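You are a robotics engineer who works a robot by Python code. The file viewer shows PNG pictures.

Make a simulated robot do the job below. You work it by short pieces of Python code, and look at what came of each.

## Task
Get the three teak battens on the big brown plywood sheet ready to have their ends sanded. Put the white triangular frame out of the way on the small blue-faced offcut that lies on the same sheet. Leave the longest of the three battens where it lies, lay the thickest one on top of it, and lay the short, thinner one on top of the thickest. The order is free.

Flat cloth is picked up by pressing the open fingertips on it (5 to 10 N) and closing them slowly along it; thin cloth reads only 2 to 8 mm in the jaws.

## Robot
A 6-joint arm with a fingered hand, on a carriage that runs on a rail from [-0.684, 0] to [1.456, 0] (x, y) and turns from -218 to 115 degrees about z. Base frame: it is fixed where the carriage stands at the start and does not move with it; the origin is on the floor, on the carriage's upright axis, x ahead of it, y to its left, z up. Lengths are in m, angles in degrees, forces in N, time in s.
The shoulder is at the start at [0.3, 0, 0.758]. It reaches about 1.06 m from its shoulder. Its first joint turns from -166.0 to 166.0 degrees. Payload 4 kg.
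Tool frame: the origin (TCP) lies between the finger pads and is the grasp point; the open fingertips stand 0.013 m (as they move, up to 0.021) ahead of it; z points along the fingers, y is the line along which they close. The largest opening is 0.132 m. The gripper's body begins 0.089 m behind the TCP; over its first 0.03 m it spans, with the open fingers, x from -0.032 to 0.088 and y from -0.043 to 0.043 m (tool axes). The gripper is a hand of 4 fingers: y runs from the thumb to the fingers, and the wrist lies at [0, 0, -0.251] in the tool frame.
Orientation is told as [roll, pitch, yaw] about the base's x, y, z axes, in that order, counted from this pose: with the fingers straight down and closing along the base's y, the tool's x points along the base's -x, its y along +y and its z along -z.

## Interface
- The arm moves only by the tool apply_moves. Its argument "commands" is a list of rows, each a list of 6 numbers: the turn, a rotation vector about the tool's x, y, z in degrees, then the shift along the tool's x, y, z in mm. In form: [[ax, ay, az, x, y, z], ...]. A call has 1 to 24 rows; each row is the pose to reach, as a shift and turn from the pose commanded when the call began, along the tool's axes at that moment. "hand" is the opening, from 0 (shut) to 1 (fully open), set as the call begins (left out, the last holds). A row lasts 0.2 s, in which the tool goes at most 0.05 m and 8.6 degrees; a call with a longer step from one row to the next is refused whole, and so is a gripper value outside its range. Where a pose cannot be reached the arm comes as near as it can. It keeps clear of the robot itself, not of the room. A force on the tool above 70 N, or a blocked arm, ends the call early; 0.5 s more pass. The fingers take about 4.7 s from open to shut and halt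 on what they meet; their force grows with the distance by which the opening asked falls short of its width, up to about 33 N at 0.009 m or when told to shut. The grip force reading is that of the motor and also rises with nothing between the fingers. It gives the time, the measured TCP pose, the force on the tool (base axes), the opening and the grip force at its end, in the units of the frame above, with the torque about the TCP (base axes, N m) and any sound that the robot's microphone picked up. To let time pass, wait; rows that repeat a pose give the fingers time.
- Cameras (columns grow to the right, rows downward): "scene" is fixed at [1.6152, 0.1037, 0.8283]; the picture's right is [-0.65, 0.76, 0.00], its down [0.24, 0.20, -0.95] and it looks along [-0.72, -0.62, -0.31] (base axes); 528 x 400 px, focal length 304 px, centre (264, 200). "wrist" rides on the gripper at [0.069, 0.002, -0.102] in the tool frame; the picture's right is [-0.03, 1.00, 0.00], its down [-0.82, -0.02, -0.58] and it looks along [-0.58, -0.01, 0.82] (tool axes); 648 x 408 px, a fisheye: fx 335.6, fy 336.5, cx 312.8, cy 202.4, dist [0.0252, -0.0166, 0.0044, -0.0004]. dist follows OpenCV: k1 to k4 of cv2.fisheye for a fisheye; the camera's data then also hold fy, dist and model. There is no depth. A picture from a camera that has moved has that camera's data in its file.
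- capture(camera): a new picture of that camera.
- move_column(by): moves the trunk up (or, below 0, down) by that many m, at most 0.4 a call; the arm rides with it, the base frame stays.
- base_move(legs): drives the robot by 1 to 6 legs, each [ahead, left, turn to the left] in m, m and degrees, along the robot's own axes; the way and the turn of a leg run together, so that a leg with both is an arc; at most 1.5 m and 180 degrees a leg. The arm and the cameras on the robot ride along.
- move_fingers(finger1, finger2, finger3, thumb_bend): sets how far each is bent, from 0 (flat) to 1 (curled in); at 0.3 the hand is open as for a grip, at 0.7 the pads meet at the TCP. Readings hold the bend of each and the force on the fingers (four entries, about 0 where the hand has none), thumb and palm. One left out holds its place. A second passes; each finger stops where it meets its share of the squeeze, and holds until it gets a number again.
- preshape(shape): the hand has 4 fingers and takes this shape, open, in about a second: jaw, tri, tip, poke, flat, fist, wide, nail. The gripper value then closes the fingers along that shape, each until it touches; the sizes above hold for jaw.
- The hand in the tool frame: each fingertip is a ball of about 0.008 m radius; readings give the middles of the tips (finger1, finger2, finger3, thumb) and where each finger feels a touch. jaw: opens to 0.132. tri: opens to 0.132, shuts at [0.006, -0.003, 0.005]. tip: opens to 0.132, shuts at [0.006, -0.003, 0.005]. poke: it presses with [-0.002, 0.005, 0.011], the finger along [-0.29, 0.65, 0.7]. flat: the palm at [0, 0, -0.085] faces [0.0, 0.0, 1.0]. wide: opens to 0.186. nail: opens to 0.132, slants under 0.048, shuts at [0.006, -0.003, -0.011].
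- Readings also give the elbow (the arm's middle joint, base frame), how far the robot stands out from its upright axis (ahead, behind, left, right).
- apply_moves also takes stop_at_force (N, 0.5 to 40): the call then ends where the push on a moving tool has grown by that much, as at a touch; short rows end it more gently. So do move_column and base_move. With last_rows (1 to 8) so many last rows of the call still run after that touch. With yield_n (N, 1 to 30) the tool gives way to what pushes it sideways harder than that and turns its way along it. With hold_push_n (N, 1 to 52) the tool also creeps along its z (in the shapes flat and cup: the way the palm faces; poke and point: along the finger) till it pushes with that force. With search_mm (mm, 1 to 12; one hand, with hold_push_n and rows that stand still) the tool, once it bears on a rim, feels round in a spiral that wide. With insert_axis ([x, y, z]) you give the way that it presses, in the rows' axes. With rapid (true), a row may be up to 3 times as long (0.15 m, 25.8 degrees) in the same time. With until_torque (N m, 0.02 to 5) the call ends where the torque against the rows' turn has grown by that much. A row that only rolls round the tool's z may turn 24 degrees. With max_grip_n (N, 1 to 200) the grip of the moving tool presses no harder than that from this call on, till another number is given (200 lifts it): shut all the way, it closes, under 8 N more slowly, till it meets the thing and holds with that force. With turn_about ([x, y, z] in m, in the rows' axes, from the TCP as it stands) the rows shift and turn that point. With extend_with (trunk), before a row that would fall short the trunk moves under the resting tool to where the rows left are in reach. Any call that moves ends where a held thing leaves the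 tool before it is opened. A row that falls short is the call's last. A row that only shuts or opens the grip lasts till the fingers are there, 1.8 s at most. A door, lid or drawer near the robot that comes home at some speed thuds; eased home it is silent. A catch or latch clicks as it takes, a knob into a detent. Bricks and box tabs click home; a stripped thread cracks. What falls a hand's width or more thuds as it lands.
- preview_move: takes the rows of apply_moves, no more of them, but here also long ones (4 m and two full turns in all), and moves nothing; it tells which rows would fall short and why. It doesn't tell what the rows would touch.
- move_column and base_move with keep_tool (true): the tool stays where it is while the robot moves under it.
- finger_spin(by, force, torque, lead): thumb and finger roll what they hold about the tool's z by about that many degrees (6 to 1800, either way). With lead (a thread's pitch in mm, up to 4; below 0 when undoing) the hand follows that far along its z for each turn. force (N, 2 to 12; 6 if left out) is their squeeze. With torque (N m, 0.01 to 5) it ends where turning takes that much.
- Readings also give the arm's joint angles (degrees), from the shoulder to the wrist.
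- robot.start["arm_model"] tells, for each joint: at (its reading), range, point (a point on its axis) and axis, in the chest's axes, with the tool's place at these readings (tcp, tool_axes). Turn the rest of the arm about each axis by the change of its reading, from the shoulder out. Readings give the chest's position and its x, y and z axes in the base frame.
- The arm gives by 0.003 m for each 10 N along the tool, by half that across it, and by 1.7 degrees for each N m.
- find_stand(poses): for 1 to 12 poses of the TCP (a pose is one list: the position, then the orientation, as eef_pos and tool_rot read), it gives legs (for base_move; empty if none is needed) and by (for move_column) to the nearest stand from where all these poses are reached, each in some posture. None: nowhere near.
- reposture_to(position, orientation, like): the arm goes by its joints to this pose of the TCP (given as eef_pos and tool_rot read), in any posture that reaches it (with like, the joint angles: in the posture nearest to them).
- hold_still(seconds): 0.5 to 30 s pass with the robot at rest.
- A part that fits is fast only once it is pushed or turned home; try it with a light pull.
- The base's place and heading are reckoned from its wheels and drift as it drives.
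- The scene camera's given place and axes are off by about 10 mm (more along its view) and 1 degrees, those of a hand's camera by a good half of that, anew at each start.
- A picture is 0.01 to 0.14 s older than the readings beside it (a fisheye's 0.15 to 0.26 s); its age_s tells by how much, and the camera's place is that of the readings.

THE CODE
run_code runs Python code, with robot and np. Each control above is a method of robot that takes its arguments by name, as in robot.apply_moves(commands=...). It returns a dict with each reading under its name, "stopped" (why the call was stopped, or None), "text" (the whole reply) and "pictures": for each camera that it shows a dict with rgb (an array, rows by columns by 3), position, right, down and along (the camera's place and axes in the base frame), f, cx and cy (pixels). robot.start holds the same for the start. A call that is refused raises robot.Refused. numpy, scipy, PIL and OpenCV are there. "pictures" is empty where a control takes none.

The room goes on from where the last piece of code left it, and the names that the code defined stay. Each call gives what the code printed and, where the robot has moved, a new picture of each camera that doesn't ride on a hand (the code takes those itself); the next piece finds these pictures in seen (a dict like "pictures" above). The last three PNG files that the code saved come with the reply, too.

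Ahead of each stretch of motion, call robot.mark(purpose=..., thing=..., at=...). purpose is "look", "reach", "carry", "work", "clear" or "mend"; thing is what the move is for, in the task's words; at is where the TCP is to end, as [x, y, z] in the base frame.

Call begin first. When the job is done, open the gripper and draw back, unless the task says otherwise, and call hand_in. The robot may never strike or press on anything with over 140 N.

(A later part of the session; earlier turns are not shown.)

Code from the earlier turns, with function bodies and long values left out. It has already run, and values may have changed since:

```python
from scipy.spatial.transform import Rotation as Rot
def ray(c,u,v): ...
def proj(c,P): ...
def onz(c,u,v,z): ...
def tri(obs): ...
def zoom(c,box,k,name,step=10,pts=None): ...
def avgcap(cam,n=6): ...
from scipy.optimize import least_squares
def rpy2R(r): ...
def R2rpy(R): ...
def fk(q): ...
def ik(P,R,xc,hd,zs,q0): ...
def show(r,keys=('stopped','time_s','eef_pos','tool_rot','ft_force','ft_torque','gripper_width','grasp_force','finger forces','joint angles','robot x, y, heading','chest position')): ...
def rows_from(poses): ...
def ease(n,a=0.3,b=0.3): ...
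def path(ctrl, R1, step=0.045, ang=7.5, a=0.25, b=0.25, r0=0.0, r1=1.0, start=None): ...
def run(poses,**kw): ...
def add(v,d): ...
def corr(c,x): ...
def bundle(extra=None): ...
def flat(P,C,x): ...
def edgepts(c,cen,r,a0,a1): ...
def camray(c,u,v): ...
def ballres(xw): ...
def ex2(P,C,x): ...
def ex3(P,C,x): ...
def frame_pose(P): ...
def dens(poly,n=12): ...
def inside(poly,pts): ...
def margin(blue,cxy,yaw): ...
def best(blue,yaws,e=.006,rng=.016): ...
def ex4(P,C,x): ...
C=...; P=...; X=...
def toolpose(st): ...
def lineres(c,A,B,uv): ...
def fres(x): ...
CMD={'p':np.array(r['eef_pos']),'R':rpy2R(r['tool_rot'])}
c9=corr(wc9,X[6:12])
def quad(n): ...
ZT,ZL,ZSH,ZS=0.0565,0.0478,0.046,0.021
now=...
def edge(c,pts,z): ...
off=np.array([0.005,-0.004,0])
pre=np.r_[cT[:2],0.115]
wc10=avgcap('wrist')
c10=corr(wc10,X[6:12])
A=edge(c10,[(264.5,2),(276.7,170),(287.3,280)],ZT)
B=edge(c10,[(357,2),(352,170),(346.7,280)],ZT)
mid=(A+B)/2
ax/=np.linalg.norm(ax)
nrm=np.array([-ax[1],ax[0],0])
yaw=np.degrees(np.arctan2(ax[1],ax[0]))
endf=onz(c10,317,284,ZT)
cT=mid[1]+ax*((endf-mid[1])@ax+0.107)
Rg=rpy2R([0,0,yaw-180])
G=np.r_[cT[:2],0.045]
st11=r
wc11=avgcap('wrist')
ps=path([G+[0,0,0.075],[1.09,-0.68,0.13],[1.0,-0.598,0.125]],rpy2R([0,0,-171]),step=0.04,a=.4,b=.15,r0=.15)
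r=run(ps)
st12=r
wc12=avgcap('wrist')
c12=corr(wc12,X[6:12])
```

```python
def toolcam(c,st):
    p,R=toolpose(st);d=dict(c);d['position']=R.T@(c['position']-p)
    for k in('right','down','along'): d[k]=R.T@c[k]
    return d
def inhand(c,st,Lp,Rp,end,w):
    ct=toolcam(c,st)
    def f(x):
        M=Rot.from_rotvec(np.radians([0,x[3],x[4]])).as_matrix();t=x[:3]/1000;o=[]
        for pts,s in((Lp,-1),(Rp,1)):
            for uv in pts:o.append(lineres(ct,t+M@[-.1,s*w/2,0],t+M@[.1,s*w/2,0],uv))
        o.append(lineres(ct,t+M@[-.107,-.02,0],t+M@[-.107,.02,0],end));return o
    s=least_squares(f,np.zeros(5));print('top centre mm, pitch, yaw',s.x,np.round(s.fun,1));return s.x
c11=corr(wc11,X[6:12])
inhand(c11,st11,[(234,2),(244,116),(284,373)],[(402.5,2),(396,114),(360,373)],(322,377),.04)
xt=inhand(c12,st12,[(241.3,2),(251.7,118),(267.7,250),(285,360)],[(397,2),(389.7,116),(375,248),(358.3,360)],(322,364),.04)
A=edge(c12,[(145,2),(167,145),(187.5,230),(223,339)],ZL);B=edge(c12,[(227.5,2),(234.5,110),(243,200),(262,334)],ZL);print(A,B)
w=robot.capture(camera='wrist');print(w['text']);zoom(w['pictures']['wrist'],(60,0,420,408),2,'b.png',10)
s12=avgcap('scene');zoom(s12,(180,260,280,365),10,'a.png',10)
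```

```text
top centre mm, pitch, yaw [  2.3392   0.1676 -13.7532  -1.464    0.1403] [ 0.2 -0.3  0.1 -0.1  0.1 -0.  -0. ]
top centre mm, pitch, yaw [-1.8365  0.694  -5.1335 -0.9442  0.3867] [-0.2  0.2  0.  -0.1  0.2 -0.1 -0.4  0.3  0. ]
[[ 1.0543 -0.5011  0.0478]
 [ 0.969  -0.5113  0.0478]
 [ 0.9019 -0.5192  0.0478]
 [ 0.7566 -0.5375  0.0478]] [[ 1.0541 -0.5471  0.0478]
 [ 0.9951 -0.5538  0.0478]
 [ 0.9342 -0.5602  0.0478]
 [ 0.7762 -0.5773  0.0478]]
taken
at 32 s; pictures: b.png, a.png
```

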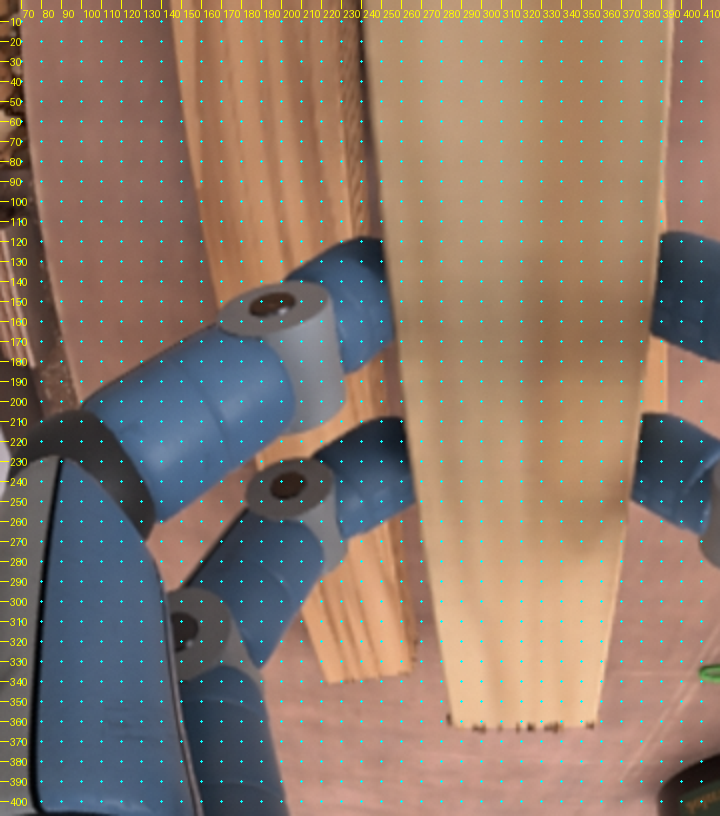

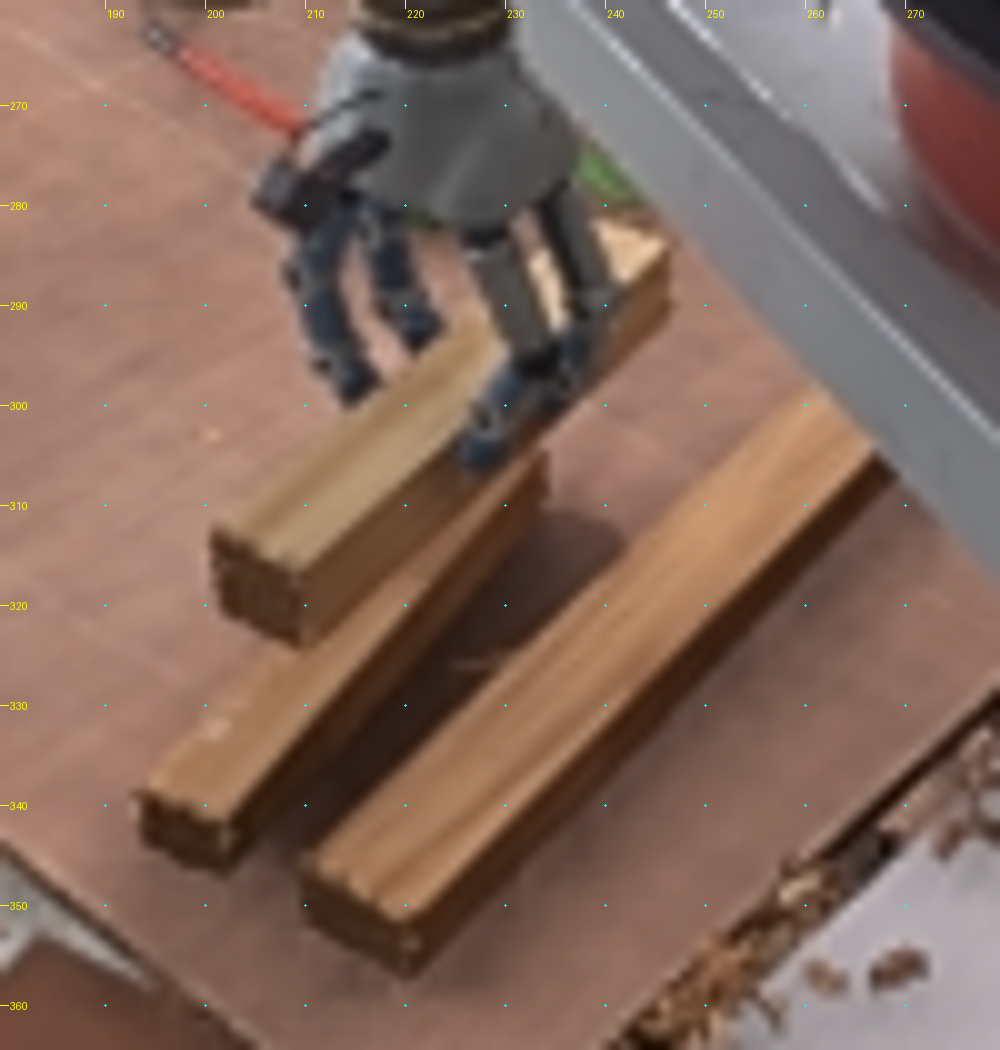

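```python
T=np.array([0.949,-0.537,0.078]);RL=rpy2R([0,0,-172.9])
robot.mark(purpose='carry',thing='thickest batten',at=[float(x) for x in T])
r=run(path([T+[0,0,0.045],T+[0,0,0.010]],RL,step=0.025,b=.6,r1=.8)+[(T+[0,0,0.009],RL)]);st13=r
wc13=avgcap('wrist');c13=corr(wc13,X[6:12]);zoom(c13,(0,0,648,408),2,'a.png',20)
s13=avgcap('scene');zoom(s13,(180,260,280,365),10,'b.png',10)
```

```text
{'stopped': None, 'time_s': 33.6, 'eef_pos': [0.9485, -0.5363, 0.0874], 'tool_rot': [0.0, 0.0, -172.9], 'ft_force': [0.1, 0.2, -1.2], 'ft_torque': [0.01, 0.01, 0.02], 'gripper_width': 0.0349, 'grasp_force': 20.6, 'finger forces': [17.5, 17.1, 17.1, 0.1, 17.8, 0.0], 'joint angles': [103.3, 91.8, 0.0, 79.4, -0.5, 8.8, -39.8], 'robot x, y, heading': [0.9527, -0.0017, -19.8], 'chest position': [1.234, -0.1029, 0.758]}
at 34 s; pictures: scene, a.png, b.png
```

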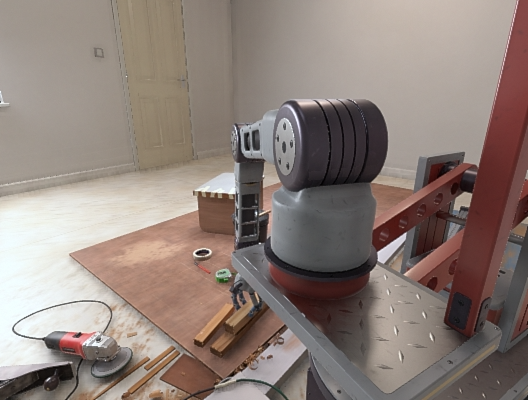

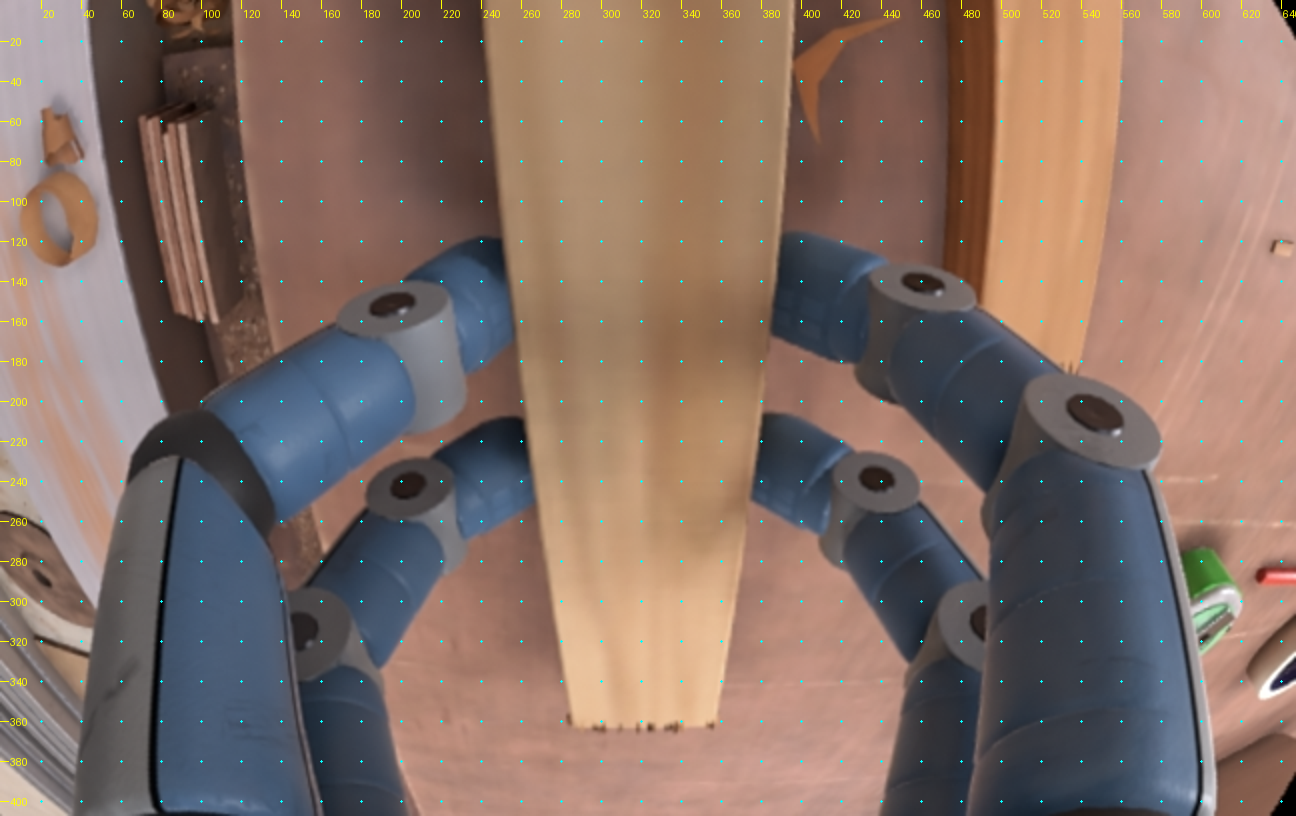

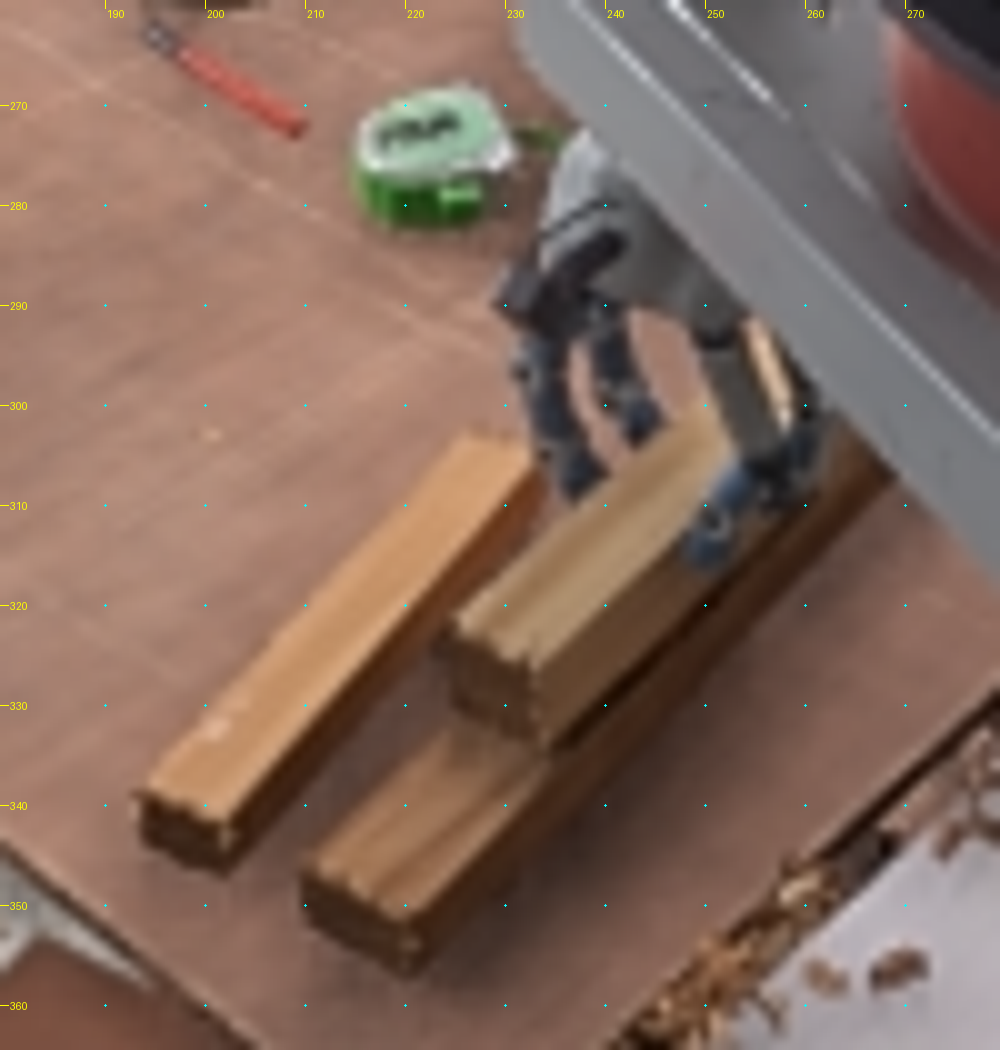

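```python
a0=(P['long_nl']+P['long_nr'])/2;a1=(P['long_fl']+P['long_fr'])/2;axL=(a0-a1)/np.linalg.norm(a0-a1);nL=np.array([-axL[1],axL[0],0])
lat=[(onz(C['s'],u,v,0.0925)-a0)@nL for u,v in[(224,321.7),(233,326)]];print('lateral',lat,np.mean(lat))
print('short edges',edge(c13,[(497.5,2),(493,130)],ZSH),edge(c13,[(561,2),(541,178)],ZSH))
assert abs(np.mean(lat))<0.004
r=run([(T+[0,0,0.009-0.002*i],RL) for i in range(1,10)],stop_at_force=2.5);st14=r
s14=avgcap('scene');zoom(s14,(180,260,280,365),10,'b.png',10)
```

```text
lateral [np.float64(-0.019289807886811266), np.float64(0.01937224006664384)] 4.121608991628639e-05
short edges [[ 1.0241 -0.603   0.046 ]
 [ 0.9669 -0.6183  0.046 ]] [[ 1.0352 -0.6357  0.046 ]
 [ 0.9457 -0.6604  0.046 ]]
{'stopped': "stopped in row 7: the force on the tool changed by as much as was asked; the commanded pose now lies on the row's line, as far along as the tool got", 'time_s': 35.4, 'eef_pos': [0.9495, -0.5363, 0.0773], 'tool_rot': [0.0, 0.0, -172.9], 'ft_force': [-1.3, 0.0, -1.5], 'ft_torque': [0.03, 0.02, 0.0], 'gripper_width': 0.0351, 'grasp_force': 19.5, 'finger forces': [17.8, 17.6, 17.1, 0.0, 18.3, 0.0], 'joint angles': [103.3, 93.2, 0.0, 77.9, -0.5, 9.0, -39.8], 'robot x, y, heading': [0.9527, -0.0017, -19.8], 'chest position': [1.234, -0.1029, 0.758]}
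at 35 s; pictures: scene, b.png
```

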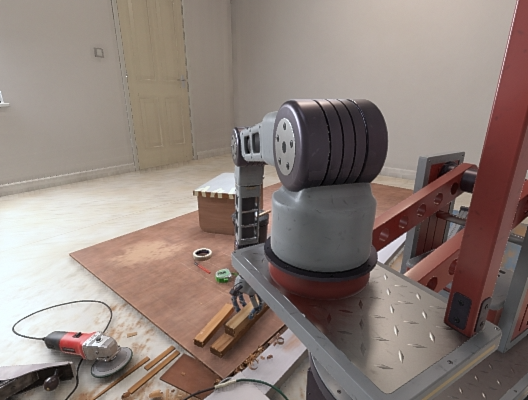

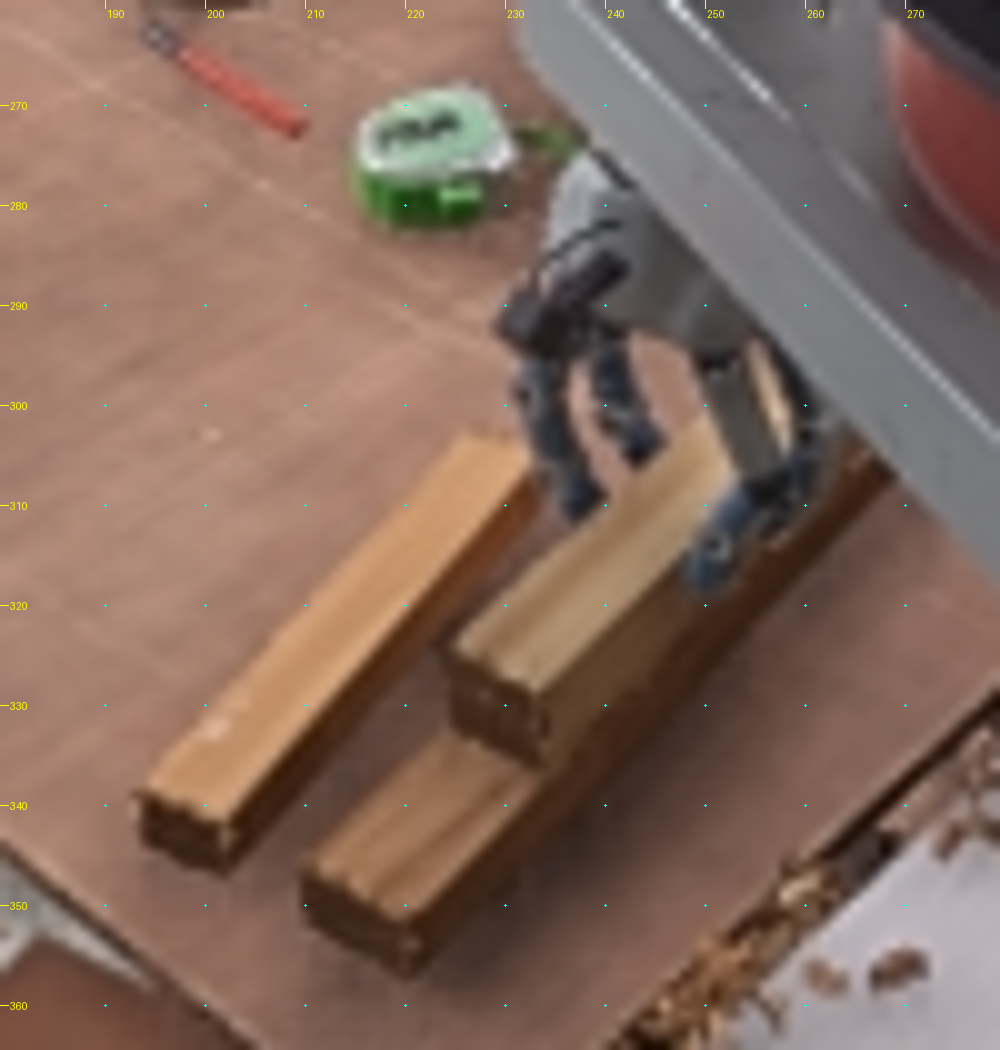

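```python
ct=toolcam(c13,st13)
def onx(u,v,x):
    o,d=ray(ct,u,v);return o+d*(x-o[0])/d[0]
for op,pts in [(0.035,[(461,141),(547,206),(580,222),(195,151),(64,235)]),(0.044,[(471.5,142),(555,208),(587.5,224),(178,152.5),(52,245)]),(0.059,[(491,145),(570,213),(602,230),(161,155),(42,245)]),(0.068,[(503,147),(578,215),(609,232),(150,156),(33,250)])]:
    print(op,[onx(*p,0.027)[1:] for p in pts])
print('rear', [onx(*p,-0.009)[1:] for p in [(438,238),(204,242),(150,313)]])
cS=np.array([1.040,-0.617,0]);aS=np.array([np.cos(np.radians(15.1)),np.sin(np.radians(15.1)),0]);nS=np.array([-aS[1],aS[0],0])
for nm,q in [('c13R',[1.0241,-0.603]),('c13R',[0.9669,-0.6183]),('c13L',[1.0352,-0.6357]),('c13L',[0.9457,-0.6604]),('c10R',[1.1372,-0.574]),('c10L',[1.1464,-0.6079]),('c9R',[0.9354,-0.6285]),('c9L',[0.9457,-0.664]),('c12L',onz(c12,393,195,ZSH)[:2])]:
    print(nm,(np.r_[q,0]-cS)@aS,(np.r_[q,0]-cS)@nS)
aT=np.array([np.cos(np.radians(6.8)),np.sin(np.radians(6.8)),0]);nT=np.array([-aT[1],aT[0],0]);cK=np.array([0.948,-0.537,0])
for s in (0.04,0.07,0.09,0.107): q=cK+aT*s-nT*0.02;print('thick edge',(q-cS)@aS,(q-cS)@nS)
zoom(s12,(195,262,255,315),18,'a.png',5,pts=None)
```

```text
0.035 [array([ 0.0409, -0.0128]), array([ 0.0508, -0.0439]), array([ 0.0568, -0.0499]), array([-0.0319, -0.0167]), array([-0.0525, -0.0514])]
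0.044 [array([ 0.0441, -0.0133]), array([ 0.0526, -0.0447]), array([ 0.0586, -0.0507]), array([-0.0368, -0.017 ]), array([-0.0539, -0.0546])]
0.059 [array([ 0.0498, -0.0147]), array([ 0.056 , -0.0467]), array([ 0.0617, -0.053 ]), array([-0.0417, -0.0179]), array([-0.0571, -0.0548])]
0.068 [array([ 0.0534, -0.0157]), array([ 0.058 , -0.0475]), array([ 0.0635, -0.0538]), array([-0.0451, -0.018 ]), array([-0.0588, -0.0565])]
rear [array([ 0.041 , -0.0126]), array([-0.0384, -0.0127]), array([-0.0475, -0.0434])]
c13R -0.011703951709982624 0.01765863851972728
c13R -0.07091470517850684 0.017787765161634647
c13L -0.00950570293983795 -0.01680391655595681
c13L -0.10234996476700191 -0.01733593701515661
c10R 0.10504563359309452 0.01619428488774131
c10L 0.1050968789541977 -0.018931878778576855
c9R -0.10398423903935741 0.01614583634890998
c9L -0.10328778099811545 -0.02081163848632187
c12L -0.09697099738936421 -0.0145763936808481
thick edge -0.031289213806737624 0.07563946144404339
thick edge -0.0016034401346684862 0.07130877541401409
thick edge 0.018187075646710887 0.06842165139399464
thick edge 0.035009014060883366 0.06596759597697813
at 35 s; pictures: a.png
```

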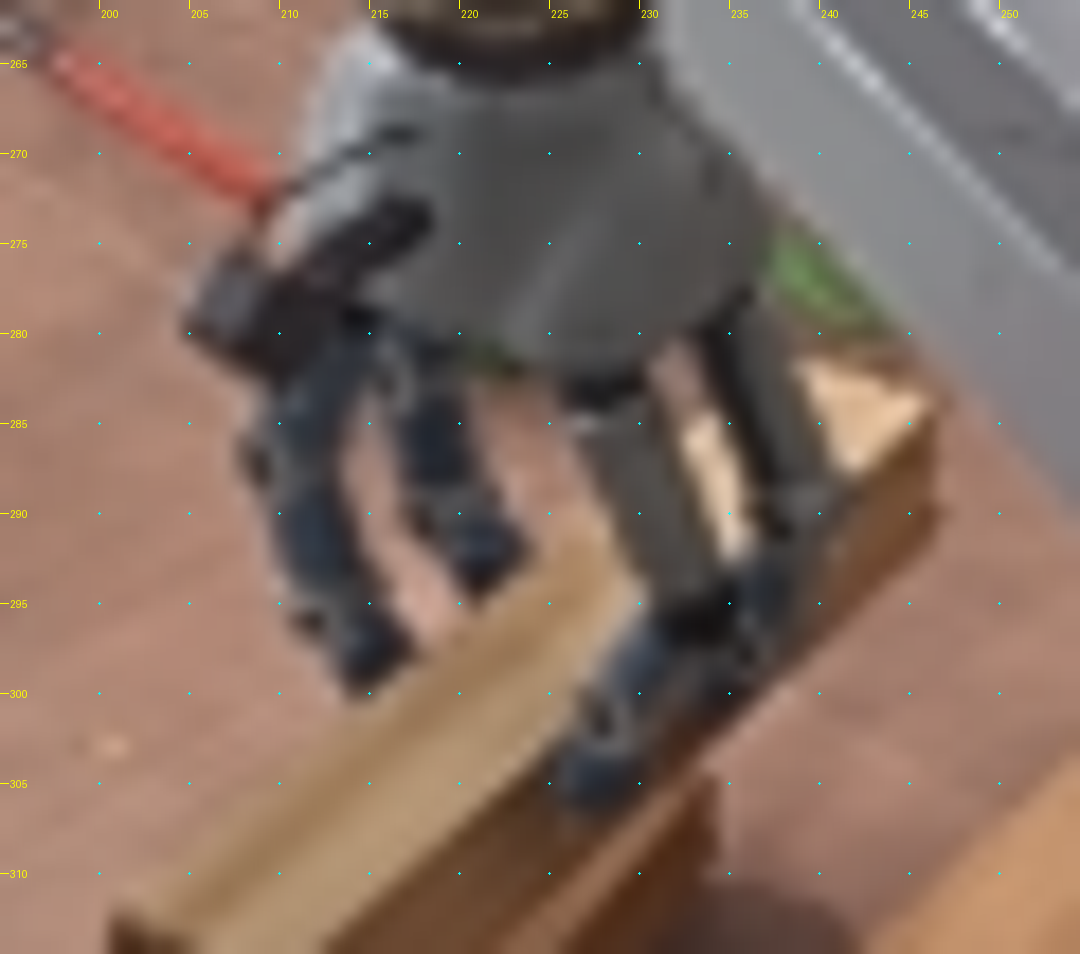

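```python
CMD['p']=np.array([T[0],T[1],0.0772]);CMD['R']=RL
robot.mark(purpose='clear',thing='thickest batten',at=[0.949,-0.537,0.11])
r=run([(CMD['p'].copy(),RL)],hand=0.38)
assert r['gripper_width']>0.046
gS=cS-aS*0.004-nS*0.001;RS=rpy2R([0,0,15.1-180])
robot.mark(purpose='reach',thing='short, thinner batten',at=[float(gS[0]),float(gS[1]),0.038])
p=CMD['p'].copy()
ps=path([p+[0,0,0.04],p+[0,0,0.06],p+[0.005,-0.005,0.06],gS+[0,0,0.145],gS+[0,0,0.10]],RS,step=0.028,a=.35,b=.35,r0=.2,r1=.9)
print(np.array([q[0] for q in ps]))
r=run(ps);st15=r
wc15=avgcap('wrist');c15=corr(wc15,X[6:12]);zoom(c15,(0,0,420,408),3,'a.png',10)
s15=avgcap('scene');zoom(s15,(170,260,280,365),10,'b.png',10)
```

```text
{'stopped': None, 'time_s': 36.6, 'eef_pos': [0.9509, -0.5354, 0.0767], 'tool_rot': [0.0, 0.0, -172.9], 'ft_force': [0.0, -0.7, -0.6], 'ft_torque': [-0.05, 0.0, -0.05], 'gripper_width': 0.0511, 'grasp_force': 0.0, 'finger forces': [0.0, 0.0, 0.0, 0.0, 0.1, 0.0], 'joint angles': [103.2, 93.1, 0.0, 78.1, -0.5, 8.8, -39.8], 'robot x, y, heading': [0.9527, -0.0017, -19.8], 'chest position': [1.234, -0.1028, 0.758]}
[[ 0.949  -0.537   0.089 ]
 [ 0.95   -0.538   0.1107]
 [ 0.9624 -0.5496  0.1305]
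 [ 0.9822 -0.5683  0.1342]
 [ 1.0023 -0.5871  0.1319]
 [ 1.0217 -0.6052  0.1244]
 [ 1.034  -0.6168  0.1112]
 [ 1.0364 -0.619   0.1   ]]
{'stopped': None, 'time_s': 38.6, 'eef_pos': [1.0379, -0.6172, 0.1], 'tool_rot': [0.0, 0.2, -164.9], 'ft_force': [-0.6, -0.8, -0.3], 'ft_torque': [0.03, 0.0, -0.01], 'gripper_width': 0.0511, 'grasp_force': 0.0, 'finger forces': [0.1, 0.1, 0.1, 0.1, 0.1, 0.0], 'joint angles': [90.8, 91.4, 0.0, 74.7, 0.2, 14.1, -36.1], 'robot x, y, heading': [0.9527, -0.0017, -19.8], 'chest position': [1.234, -0.1029, 0.758]}
at 39 s; pictures: scene, a.png, b.png
```

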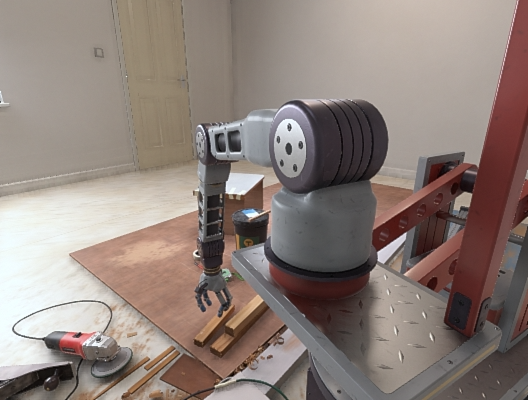

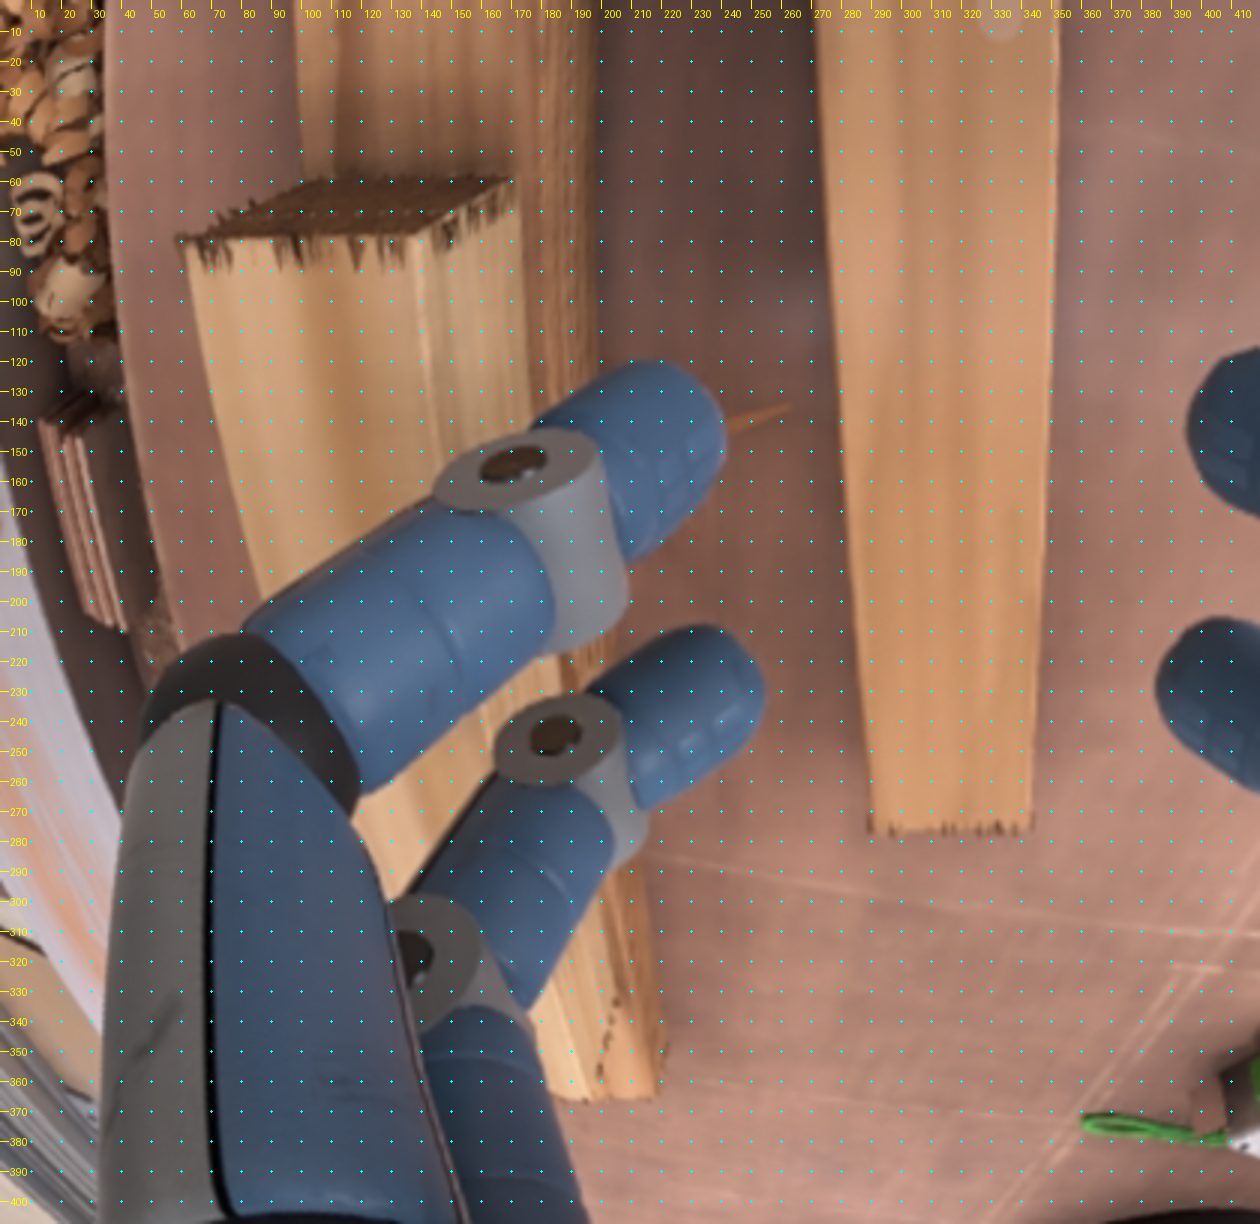

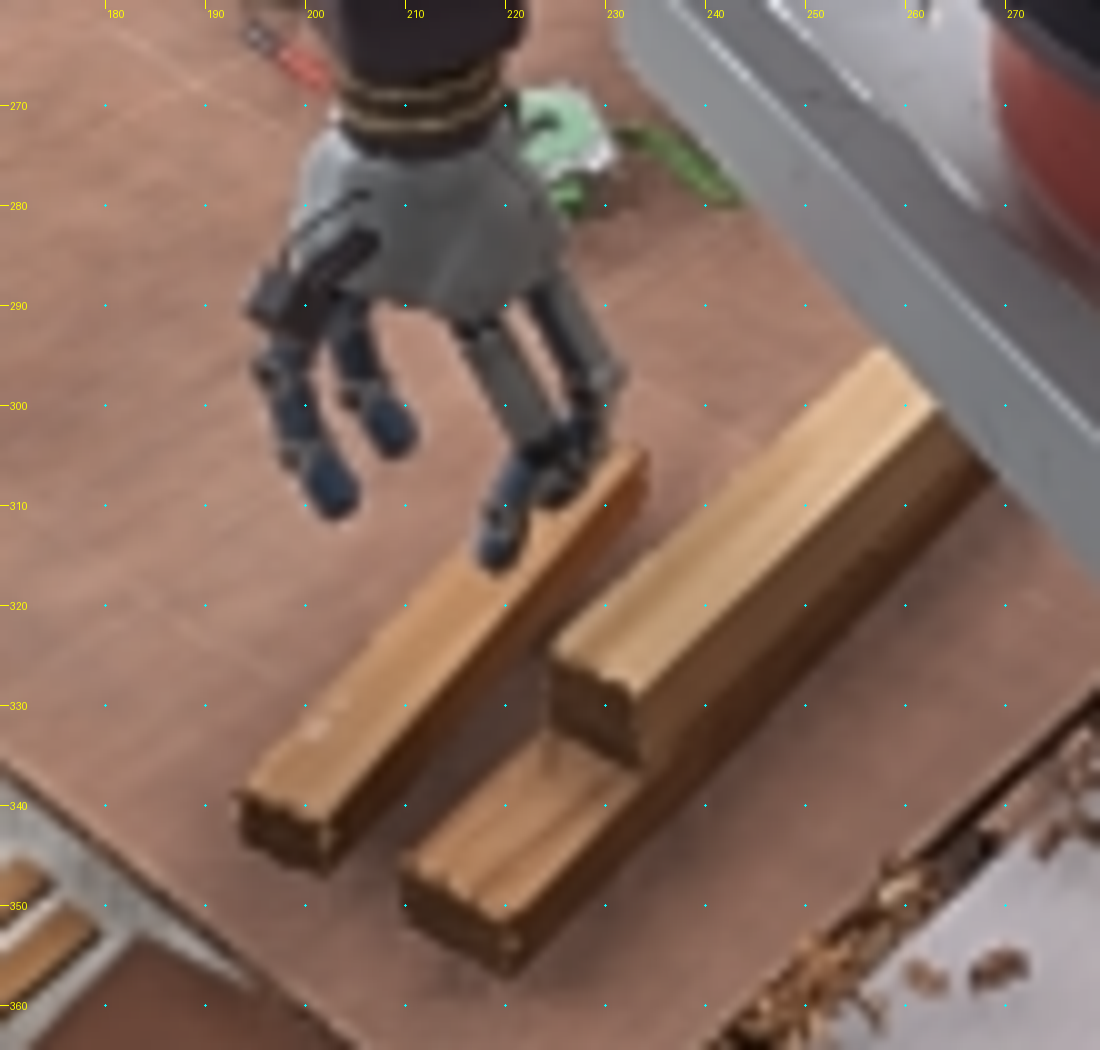

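```python
A=edge(c15,[(270.7,2),(280,150),(289.5,272)],ZSH);B=edge(c15,[(353,2),(350,150),(344,272)],ZSH)
mid=(A+B)/2;ax=mid[0]-mid[2];ax/=np.linalg.norm(ax);nrm=np.array([-ax[1],ax[0],0]);yaw=np.degrees(np.arctan2(ax[1],ax[0]))
endf=onz(c15,317,276.5,ZSH);cS2=mid[1]+ax*((endf-mid[1])@ax+0.1045);print(yaw,(A-B)@nrm,cS2)
ZK=0.0828
kq=edge(c15,[(138,79),(60,80),(196,366)],ZK);print(kq,[((q-cS2)@ax,(q-cS2)@nrm) for q in kq])
print('bottom',onz(c15,171,59,ZL),'long edges',onz(c15,175,40,ZL),onz(c15,99.5,40,ZL))
err=np.array(st15['eef_pos'])-CMD['p'];print('err',err)
G=np.r_[(cS2-ax*0.003-nrm*0.001-err*0.7)[:2],0.0372];print(G)
assert (kq[0]-cS2)@nrm>0.064
robot.mark(purpose='reach',thing='short, thinner batten',at=[float(x) for x in G])
r=run(path([G],RS,step=0.018,b=.6))
assert r['stopped'] is None and np.linalg.norm(r['ft_force'])<3
r=run([(G,RS)],hand=0.0,max_grip_n=25);st16=r;print(r['fingertips'],r.get('touch'))
wc16=avgcap('wrist');zoom(wc16,(0,0,648,408),2,'a.png',20)
s16=avgcap('scene');zoom(s16,(170,260,280,365),10,'b.png',10)
```

```text
14.809490721836605 [0.0349 0.0352 0.036 ] [ 1.0399 -0.6167  0.046 ]
[[ 1.061  -0.544   0.0828]
 [ 1.0568 -0.5052  0.0828]
 [ 0.8491 -0.5692  0.0828]] [(np.float64(0.03903596189459707), np.float64(0.06491028097394042)), (np.float64(0.04485150800219444), np.float64(0.1035190300409558)), (np.float64(-0.17226040599547485), np.float64(0.09473609990373624))]
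bottom [ 1.0609 -0.5433  0.0478] long edges [ 1.0701 -0.5444  0.0478] [ 1.0665 -0.5029  0.0478]
err [0.0015 0.0018 0.    ]
[ 1.0362 -0.6197  0.0372]
{'stopped': None, 'time_s': 40.1, 'eef_pos': [1.0379, -0.6192, 0.0379], 'tool_rot': [0.0, 0.3, -164.9], 'ft_force': [-0.2, -0.2, -0.9], 'ft_torque': [0.02, 0.05, 0.0], 'gripper_width': 0.0511, 'grasp_force': 0.0, 'finger forces': [0.0, 0.1, 0.0, 0.0, 0.0, 0.1], 'joint angles': [90.9, 100.8, 0.0, 62.9, 0.3, 16.4, -36.3], 'robot x, y, heading': [0.9527, -0.0017, -19.8], 'chest position': [1.234, -0.1029, 0.758]}
{'stopped': None, 'time_s': 41.7, 'eef_pos': [1.0379, -0.6191, 0.0374], 'tool_rot': [0.1, 0.2, -164.9], 'ft_force': [-0.8, -0.6, -0.7], 'ft_torque': [-0.04, 0.02, -0.01], 'gripper_width': 0.032, 'grasp_force': 24.8, 'finger forces': [22.6, 21.4, 21.3, 0.0, 22.7, 0.0], 'joint angles': [90.8, 100.8, 0.0, 62.9, 0.3, 16.4, -36.2], 'robot x, y, heading': [0.9527, -0.0017, -19.8], 'chest position': [1.234, -0.1029, 0.758]}
[[0.0175, 0.0215, 0.0045], [-0.0179, 0.0221, 0.0054], [-0.0184, -0.0232, 0.0039], [0.0182, -0.0228, 0.0037]] [[0.0179, 0.0166, 0.0049], [-0.0183, 0.0172, 0.0051], [-0.0181, -0.0184, 0.0035], [0.0172, -0.0175, 0.004]]
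at 42 s; pictures: scene, a.png, b.png
```

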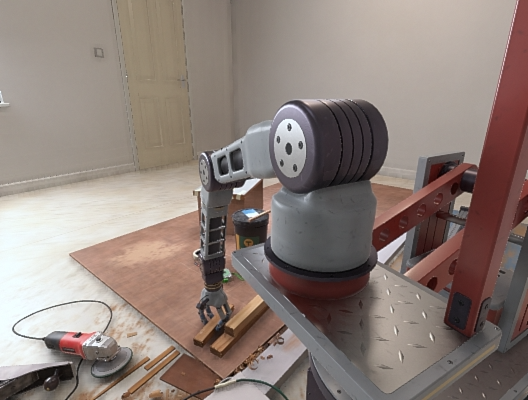

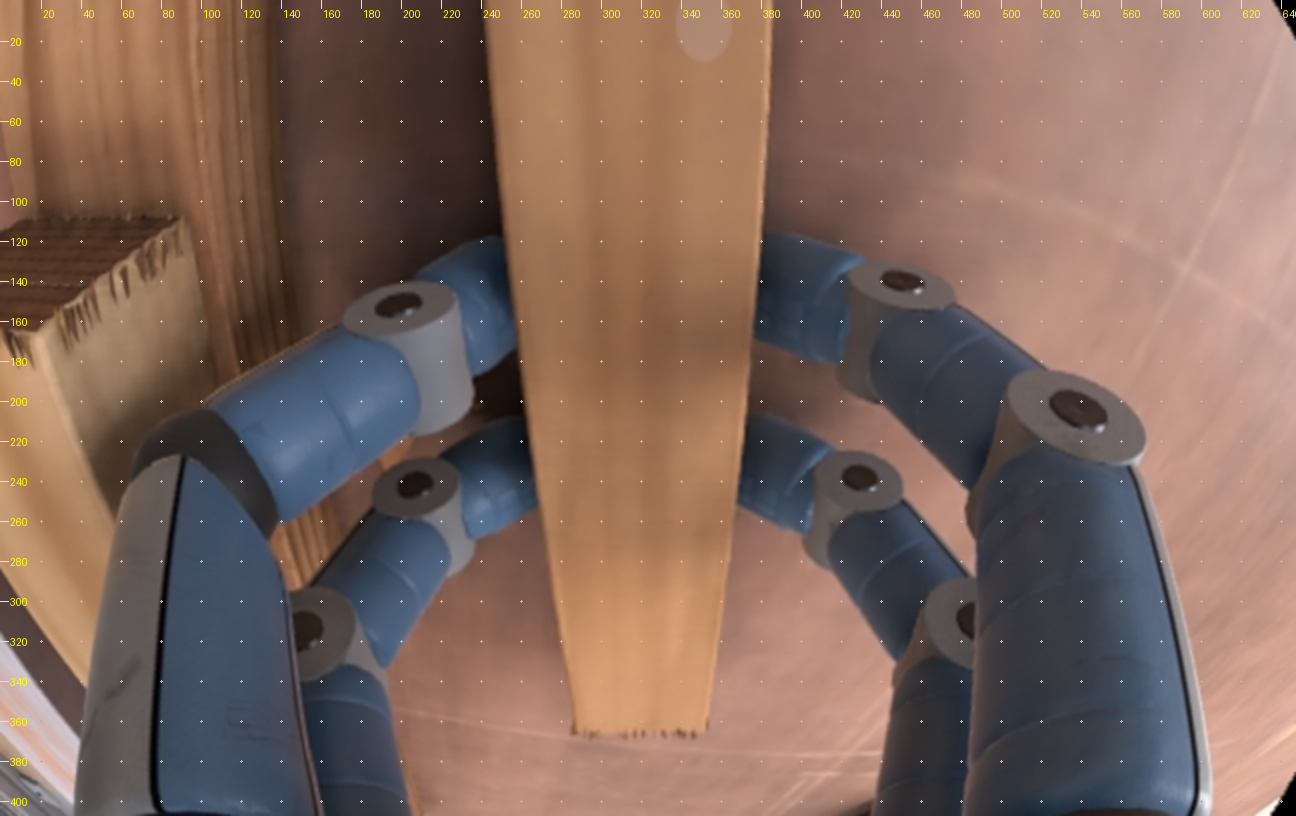

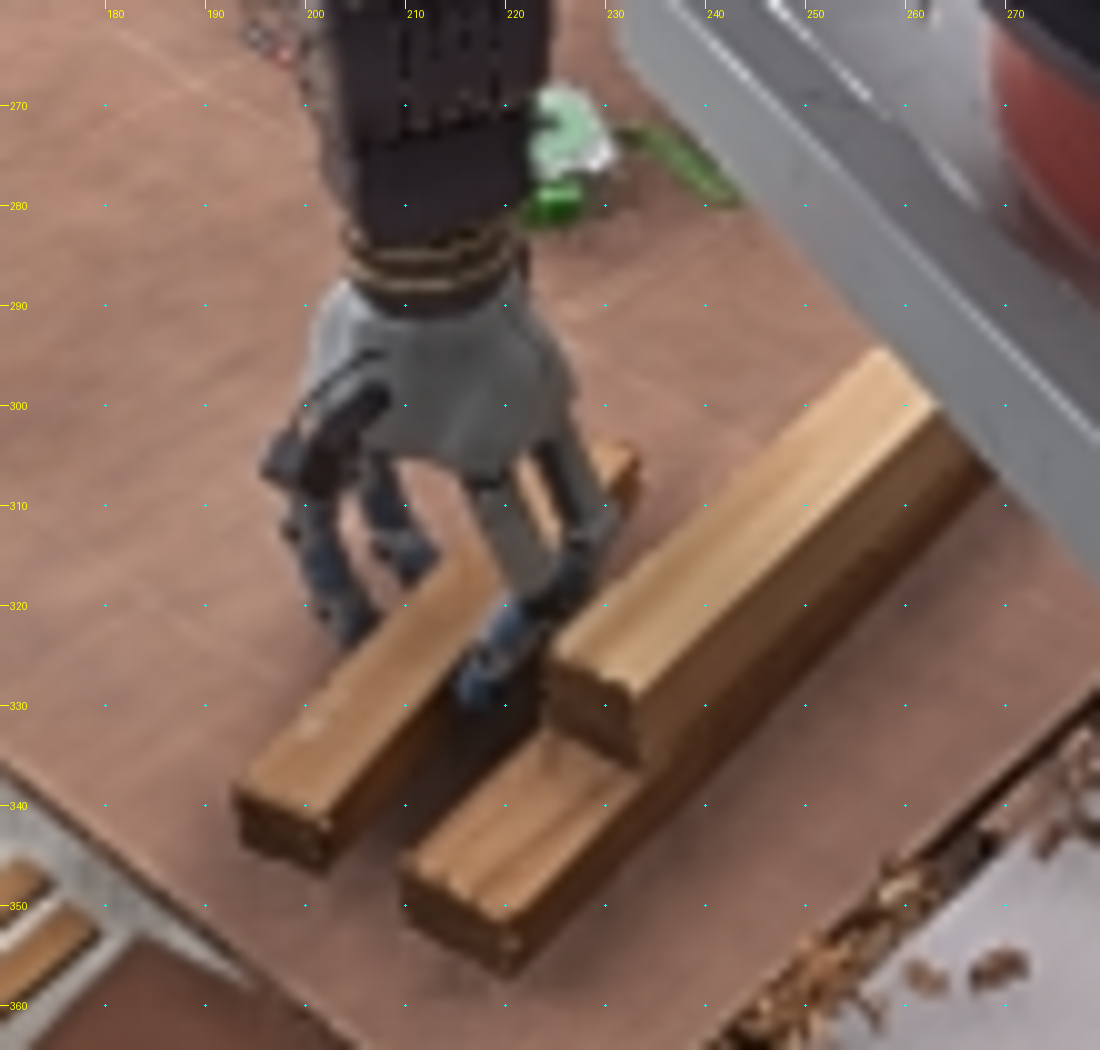

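```python
T=np.array([0.9485,-0.538,0.099]);RK=rpy2R([0,0,-173.1])
robot.mark(purpose='carry',thing='short, thinner batten',at=[float(x) for x in T])
ps=path([G+[0,0,0.07],G+[0,0,0.11],G+[0,0,0.125],T+[0,0,0.06],T+[0,0,0.016]],RK,step=0.026,a=.5,b=.45,r0=.3,r1=.9)
print(np.array([q[0] for q in ps]))
r=run(ps);st17=r
wc17=avgcap('wrist');c17=corr(wc17,X[6:12]);zoom(c17,(0,0,648,408),2,'a.png',20)
s17=avgcap('scene');zoom(s17,(180,260,280,365),10,'b.png',10)
```

```text
[[ 1.0362 -0.6197  0.0458]
 [ 1.0362 -0.6197  0.0586]
 [ 1.0361 -0.6196  0.0757]
 [ 1.0355 -0.6191  0.0971]
 [ 1.0322 -0.616   0.1223]
 [ 1.0209 -0.6055  0.1421]
 [ 1.003  -0.5888  0.1493]
 [ 0.9843 -0.5713  0.1483]
 [ 0.968  -0.5561  0.1425]
 [ 0.9562 -0.5452  0.1338]
 [ 0.9499 -0.5393  0.1235]
 [ 0.9485 -0.538   0.115 ]]
{'stopped': None, 'time_s': 44.5, 'eef_pos': [0.9504, -0.5379, 0.1154], 'tool_rot': [0.1, 0.2, -173.0], 'ft_force': [-0.3, 0.4, -2.0], 'ft_torque': [-0.02, 0.02, 0.0], 'gripper_width': 0.032, 'grasp_force': 24.6, 'finger forces': [22.6, 21.3, 21.2, 0.1, 22.6, 0.0], 'joint angles': [103.2, 87.9, 0.0, 83.8, 1.2, 8.3, -41.2], 'robot x, y, heading': [0.9527, -0.0017, -19.8], 'chest position': [1.234, -0.1029, 0.758]}
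at 45 s; pictures: scene, a.png, b.png
```

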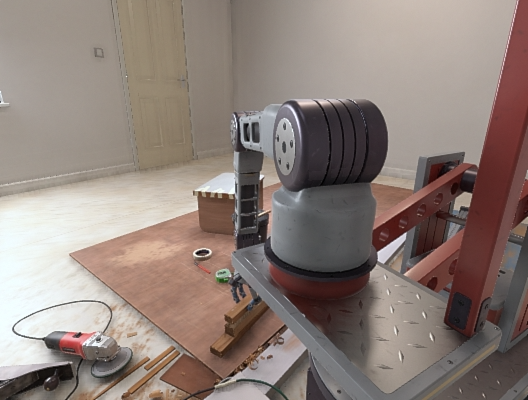

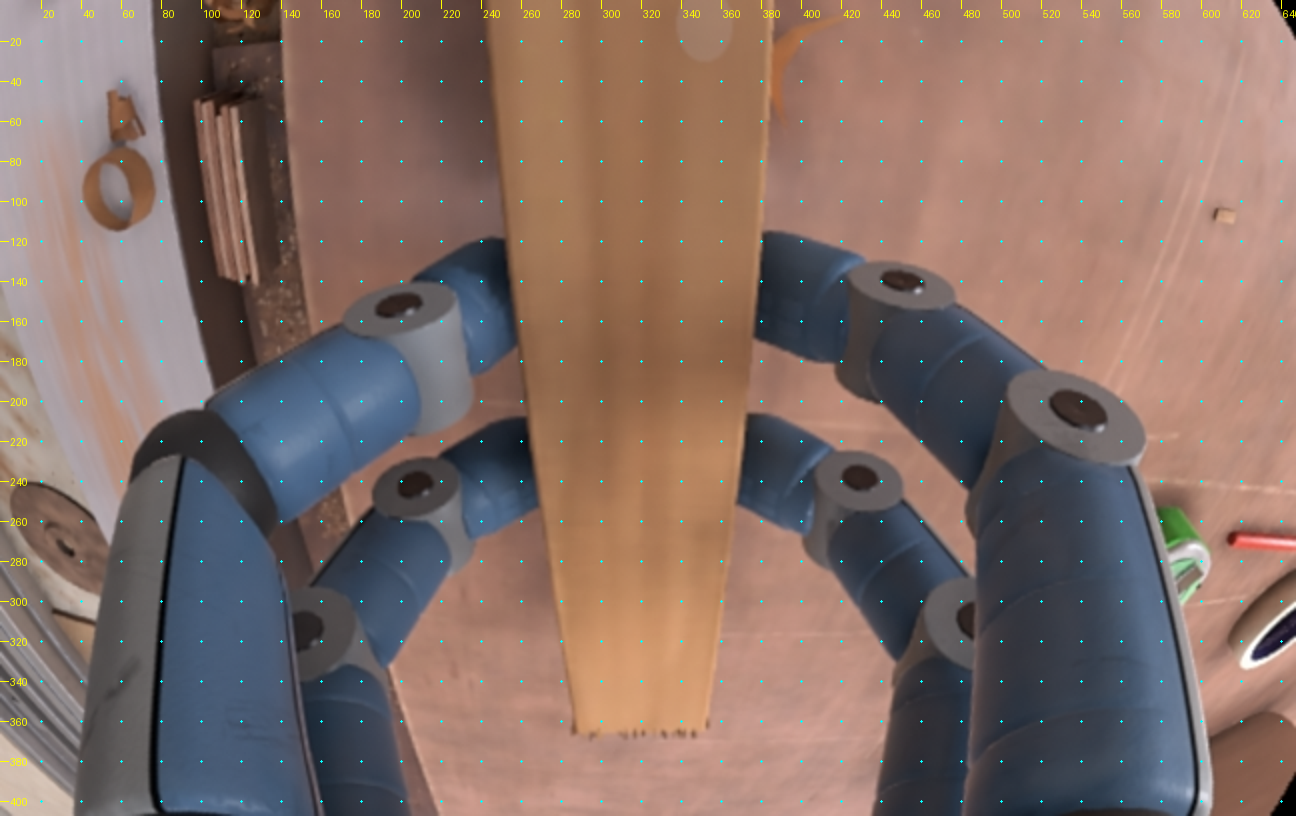

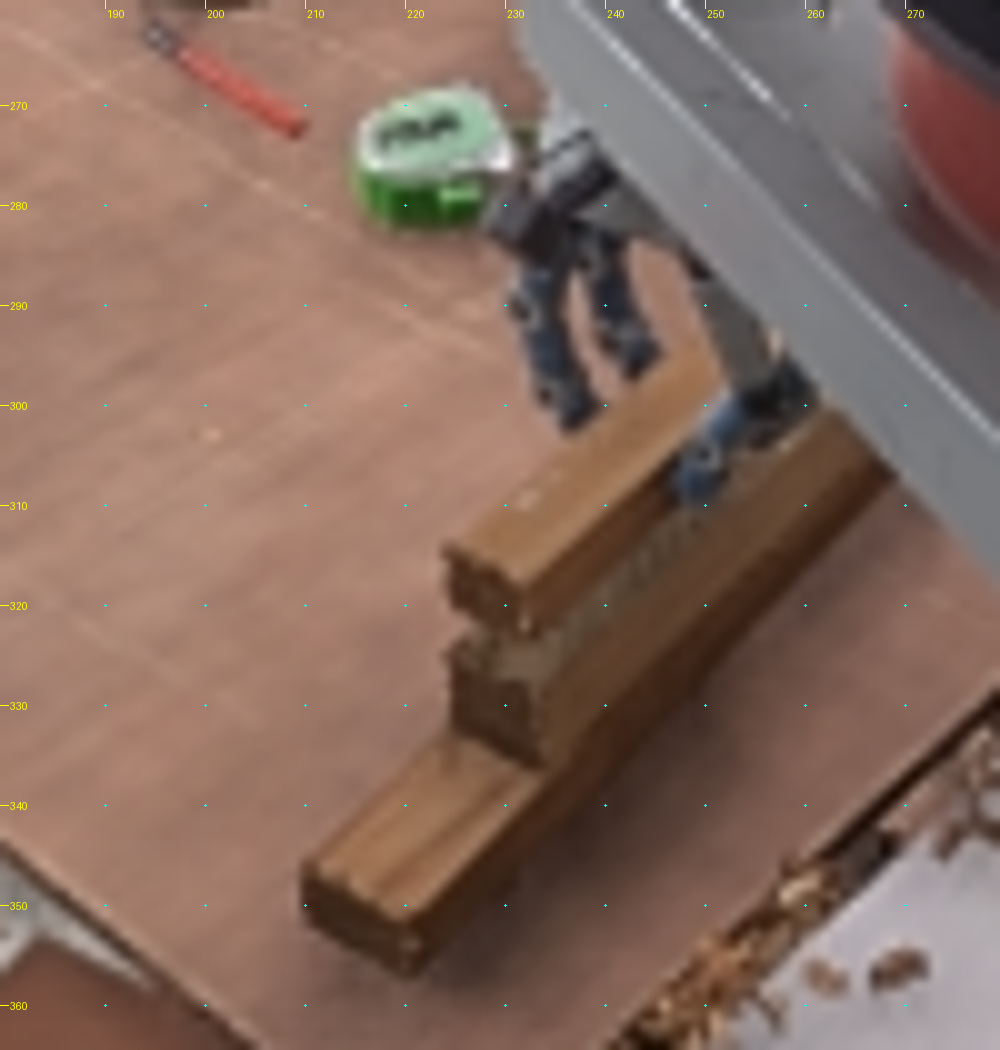

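```python
l1=np.mean([(onz(C['s'],u,v,0.124)-a0)@nL for u,v in[(223.7,314),(232,318)]]);l2=np.mean([(onz(C['s'],u,v,ZK)-a0)@nL for u,v in[(224.3,324.3),(233.3,328.7)]]);print(l1,l2)
assert abs(l1-l2)<0.003
r=run([(T+[0,0,dz],RK) for dz in (0.012,0.008,0.005,0.003,0.001,-0.001,-0.003,-0.005,-0.007)],stop_at_force=2.5);st18=r
s18=avgcap('scene');zoom(s18,(180,260,280,365),10,'b.png',10)
```

```text
-0.0015104990532273394 0.0015966729543647404
Traceback (most recent call last):
  File "code33", line 3, in <module>
    assert abs(l1-l2)<0.003
           ^^^^^^^^^^^^^^^^
AssertionError
at 45 s; pictures: none, as the robot has not moved
```

```python
T=T+nL*0.0015
robot.mark(purpose='carry',thing='short, thinner batten',at=[float(x) for x in T])
r=run([(T+[0,0,dz],RK) for dz in (0.012,0.008,0.005,0.003,0.001,-0.001,-0.003,-0.005,-0.007)],stop_at_force=2.5);st18=r
s18=avgcap('scene');zoom(s18,(180,260,280,365),10,'b.png',10)
```

```text
{'stopped': "stopped in row 7: the force on the tool changed by as much as was asked; the commanded pose now lies on the row's line, as far along as the tool got", 'time_s': 46.5, 'eef_pos': [0.9495, -0.5361, 0.0989], 'tool_rot': [0.1, 0.2, -173.0], 'ft_force': [0.1, 0.1, -0.2], 'ft_torque': [0.03, 0.01, -0.01], 'gripper_width': 0.0323, 'grasp_force': 25.2, 'finger forces': [22.9, 22.5, 22.3, 0.1, 23.2, 0.0], 'joint angles': [103.3, 90.2, 0.0, 81.5, 0.9, 8.3, -41.1], 'robot x, y, heading': [0.9527, -0.0017, -19.8], 'chest position': [1.234, -0.1029, 0.758]}
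at 47 s; pictures: scene, b.png
```

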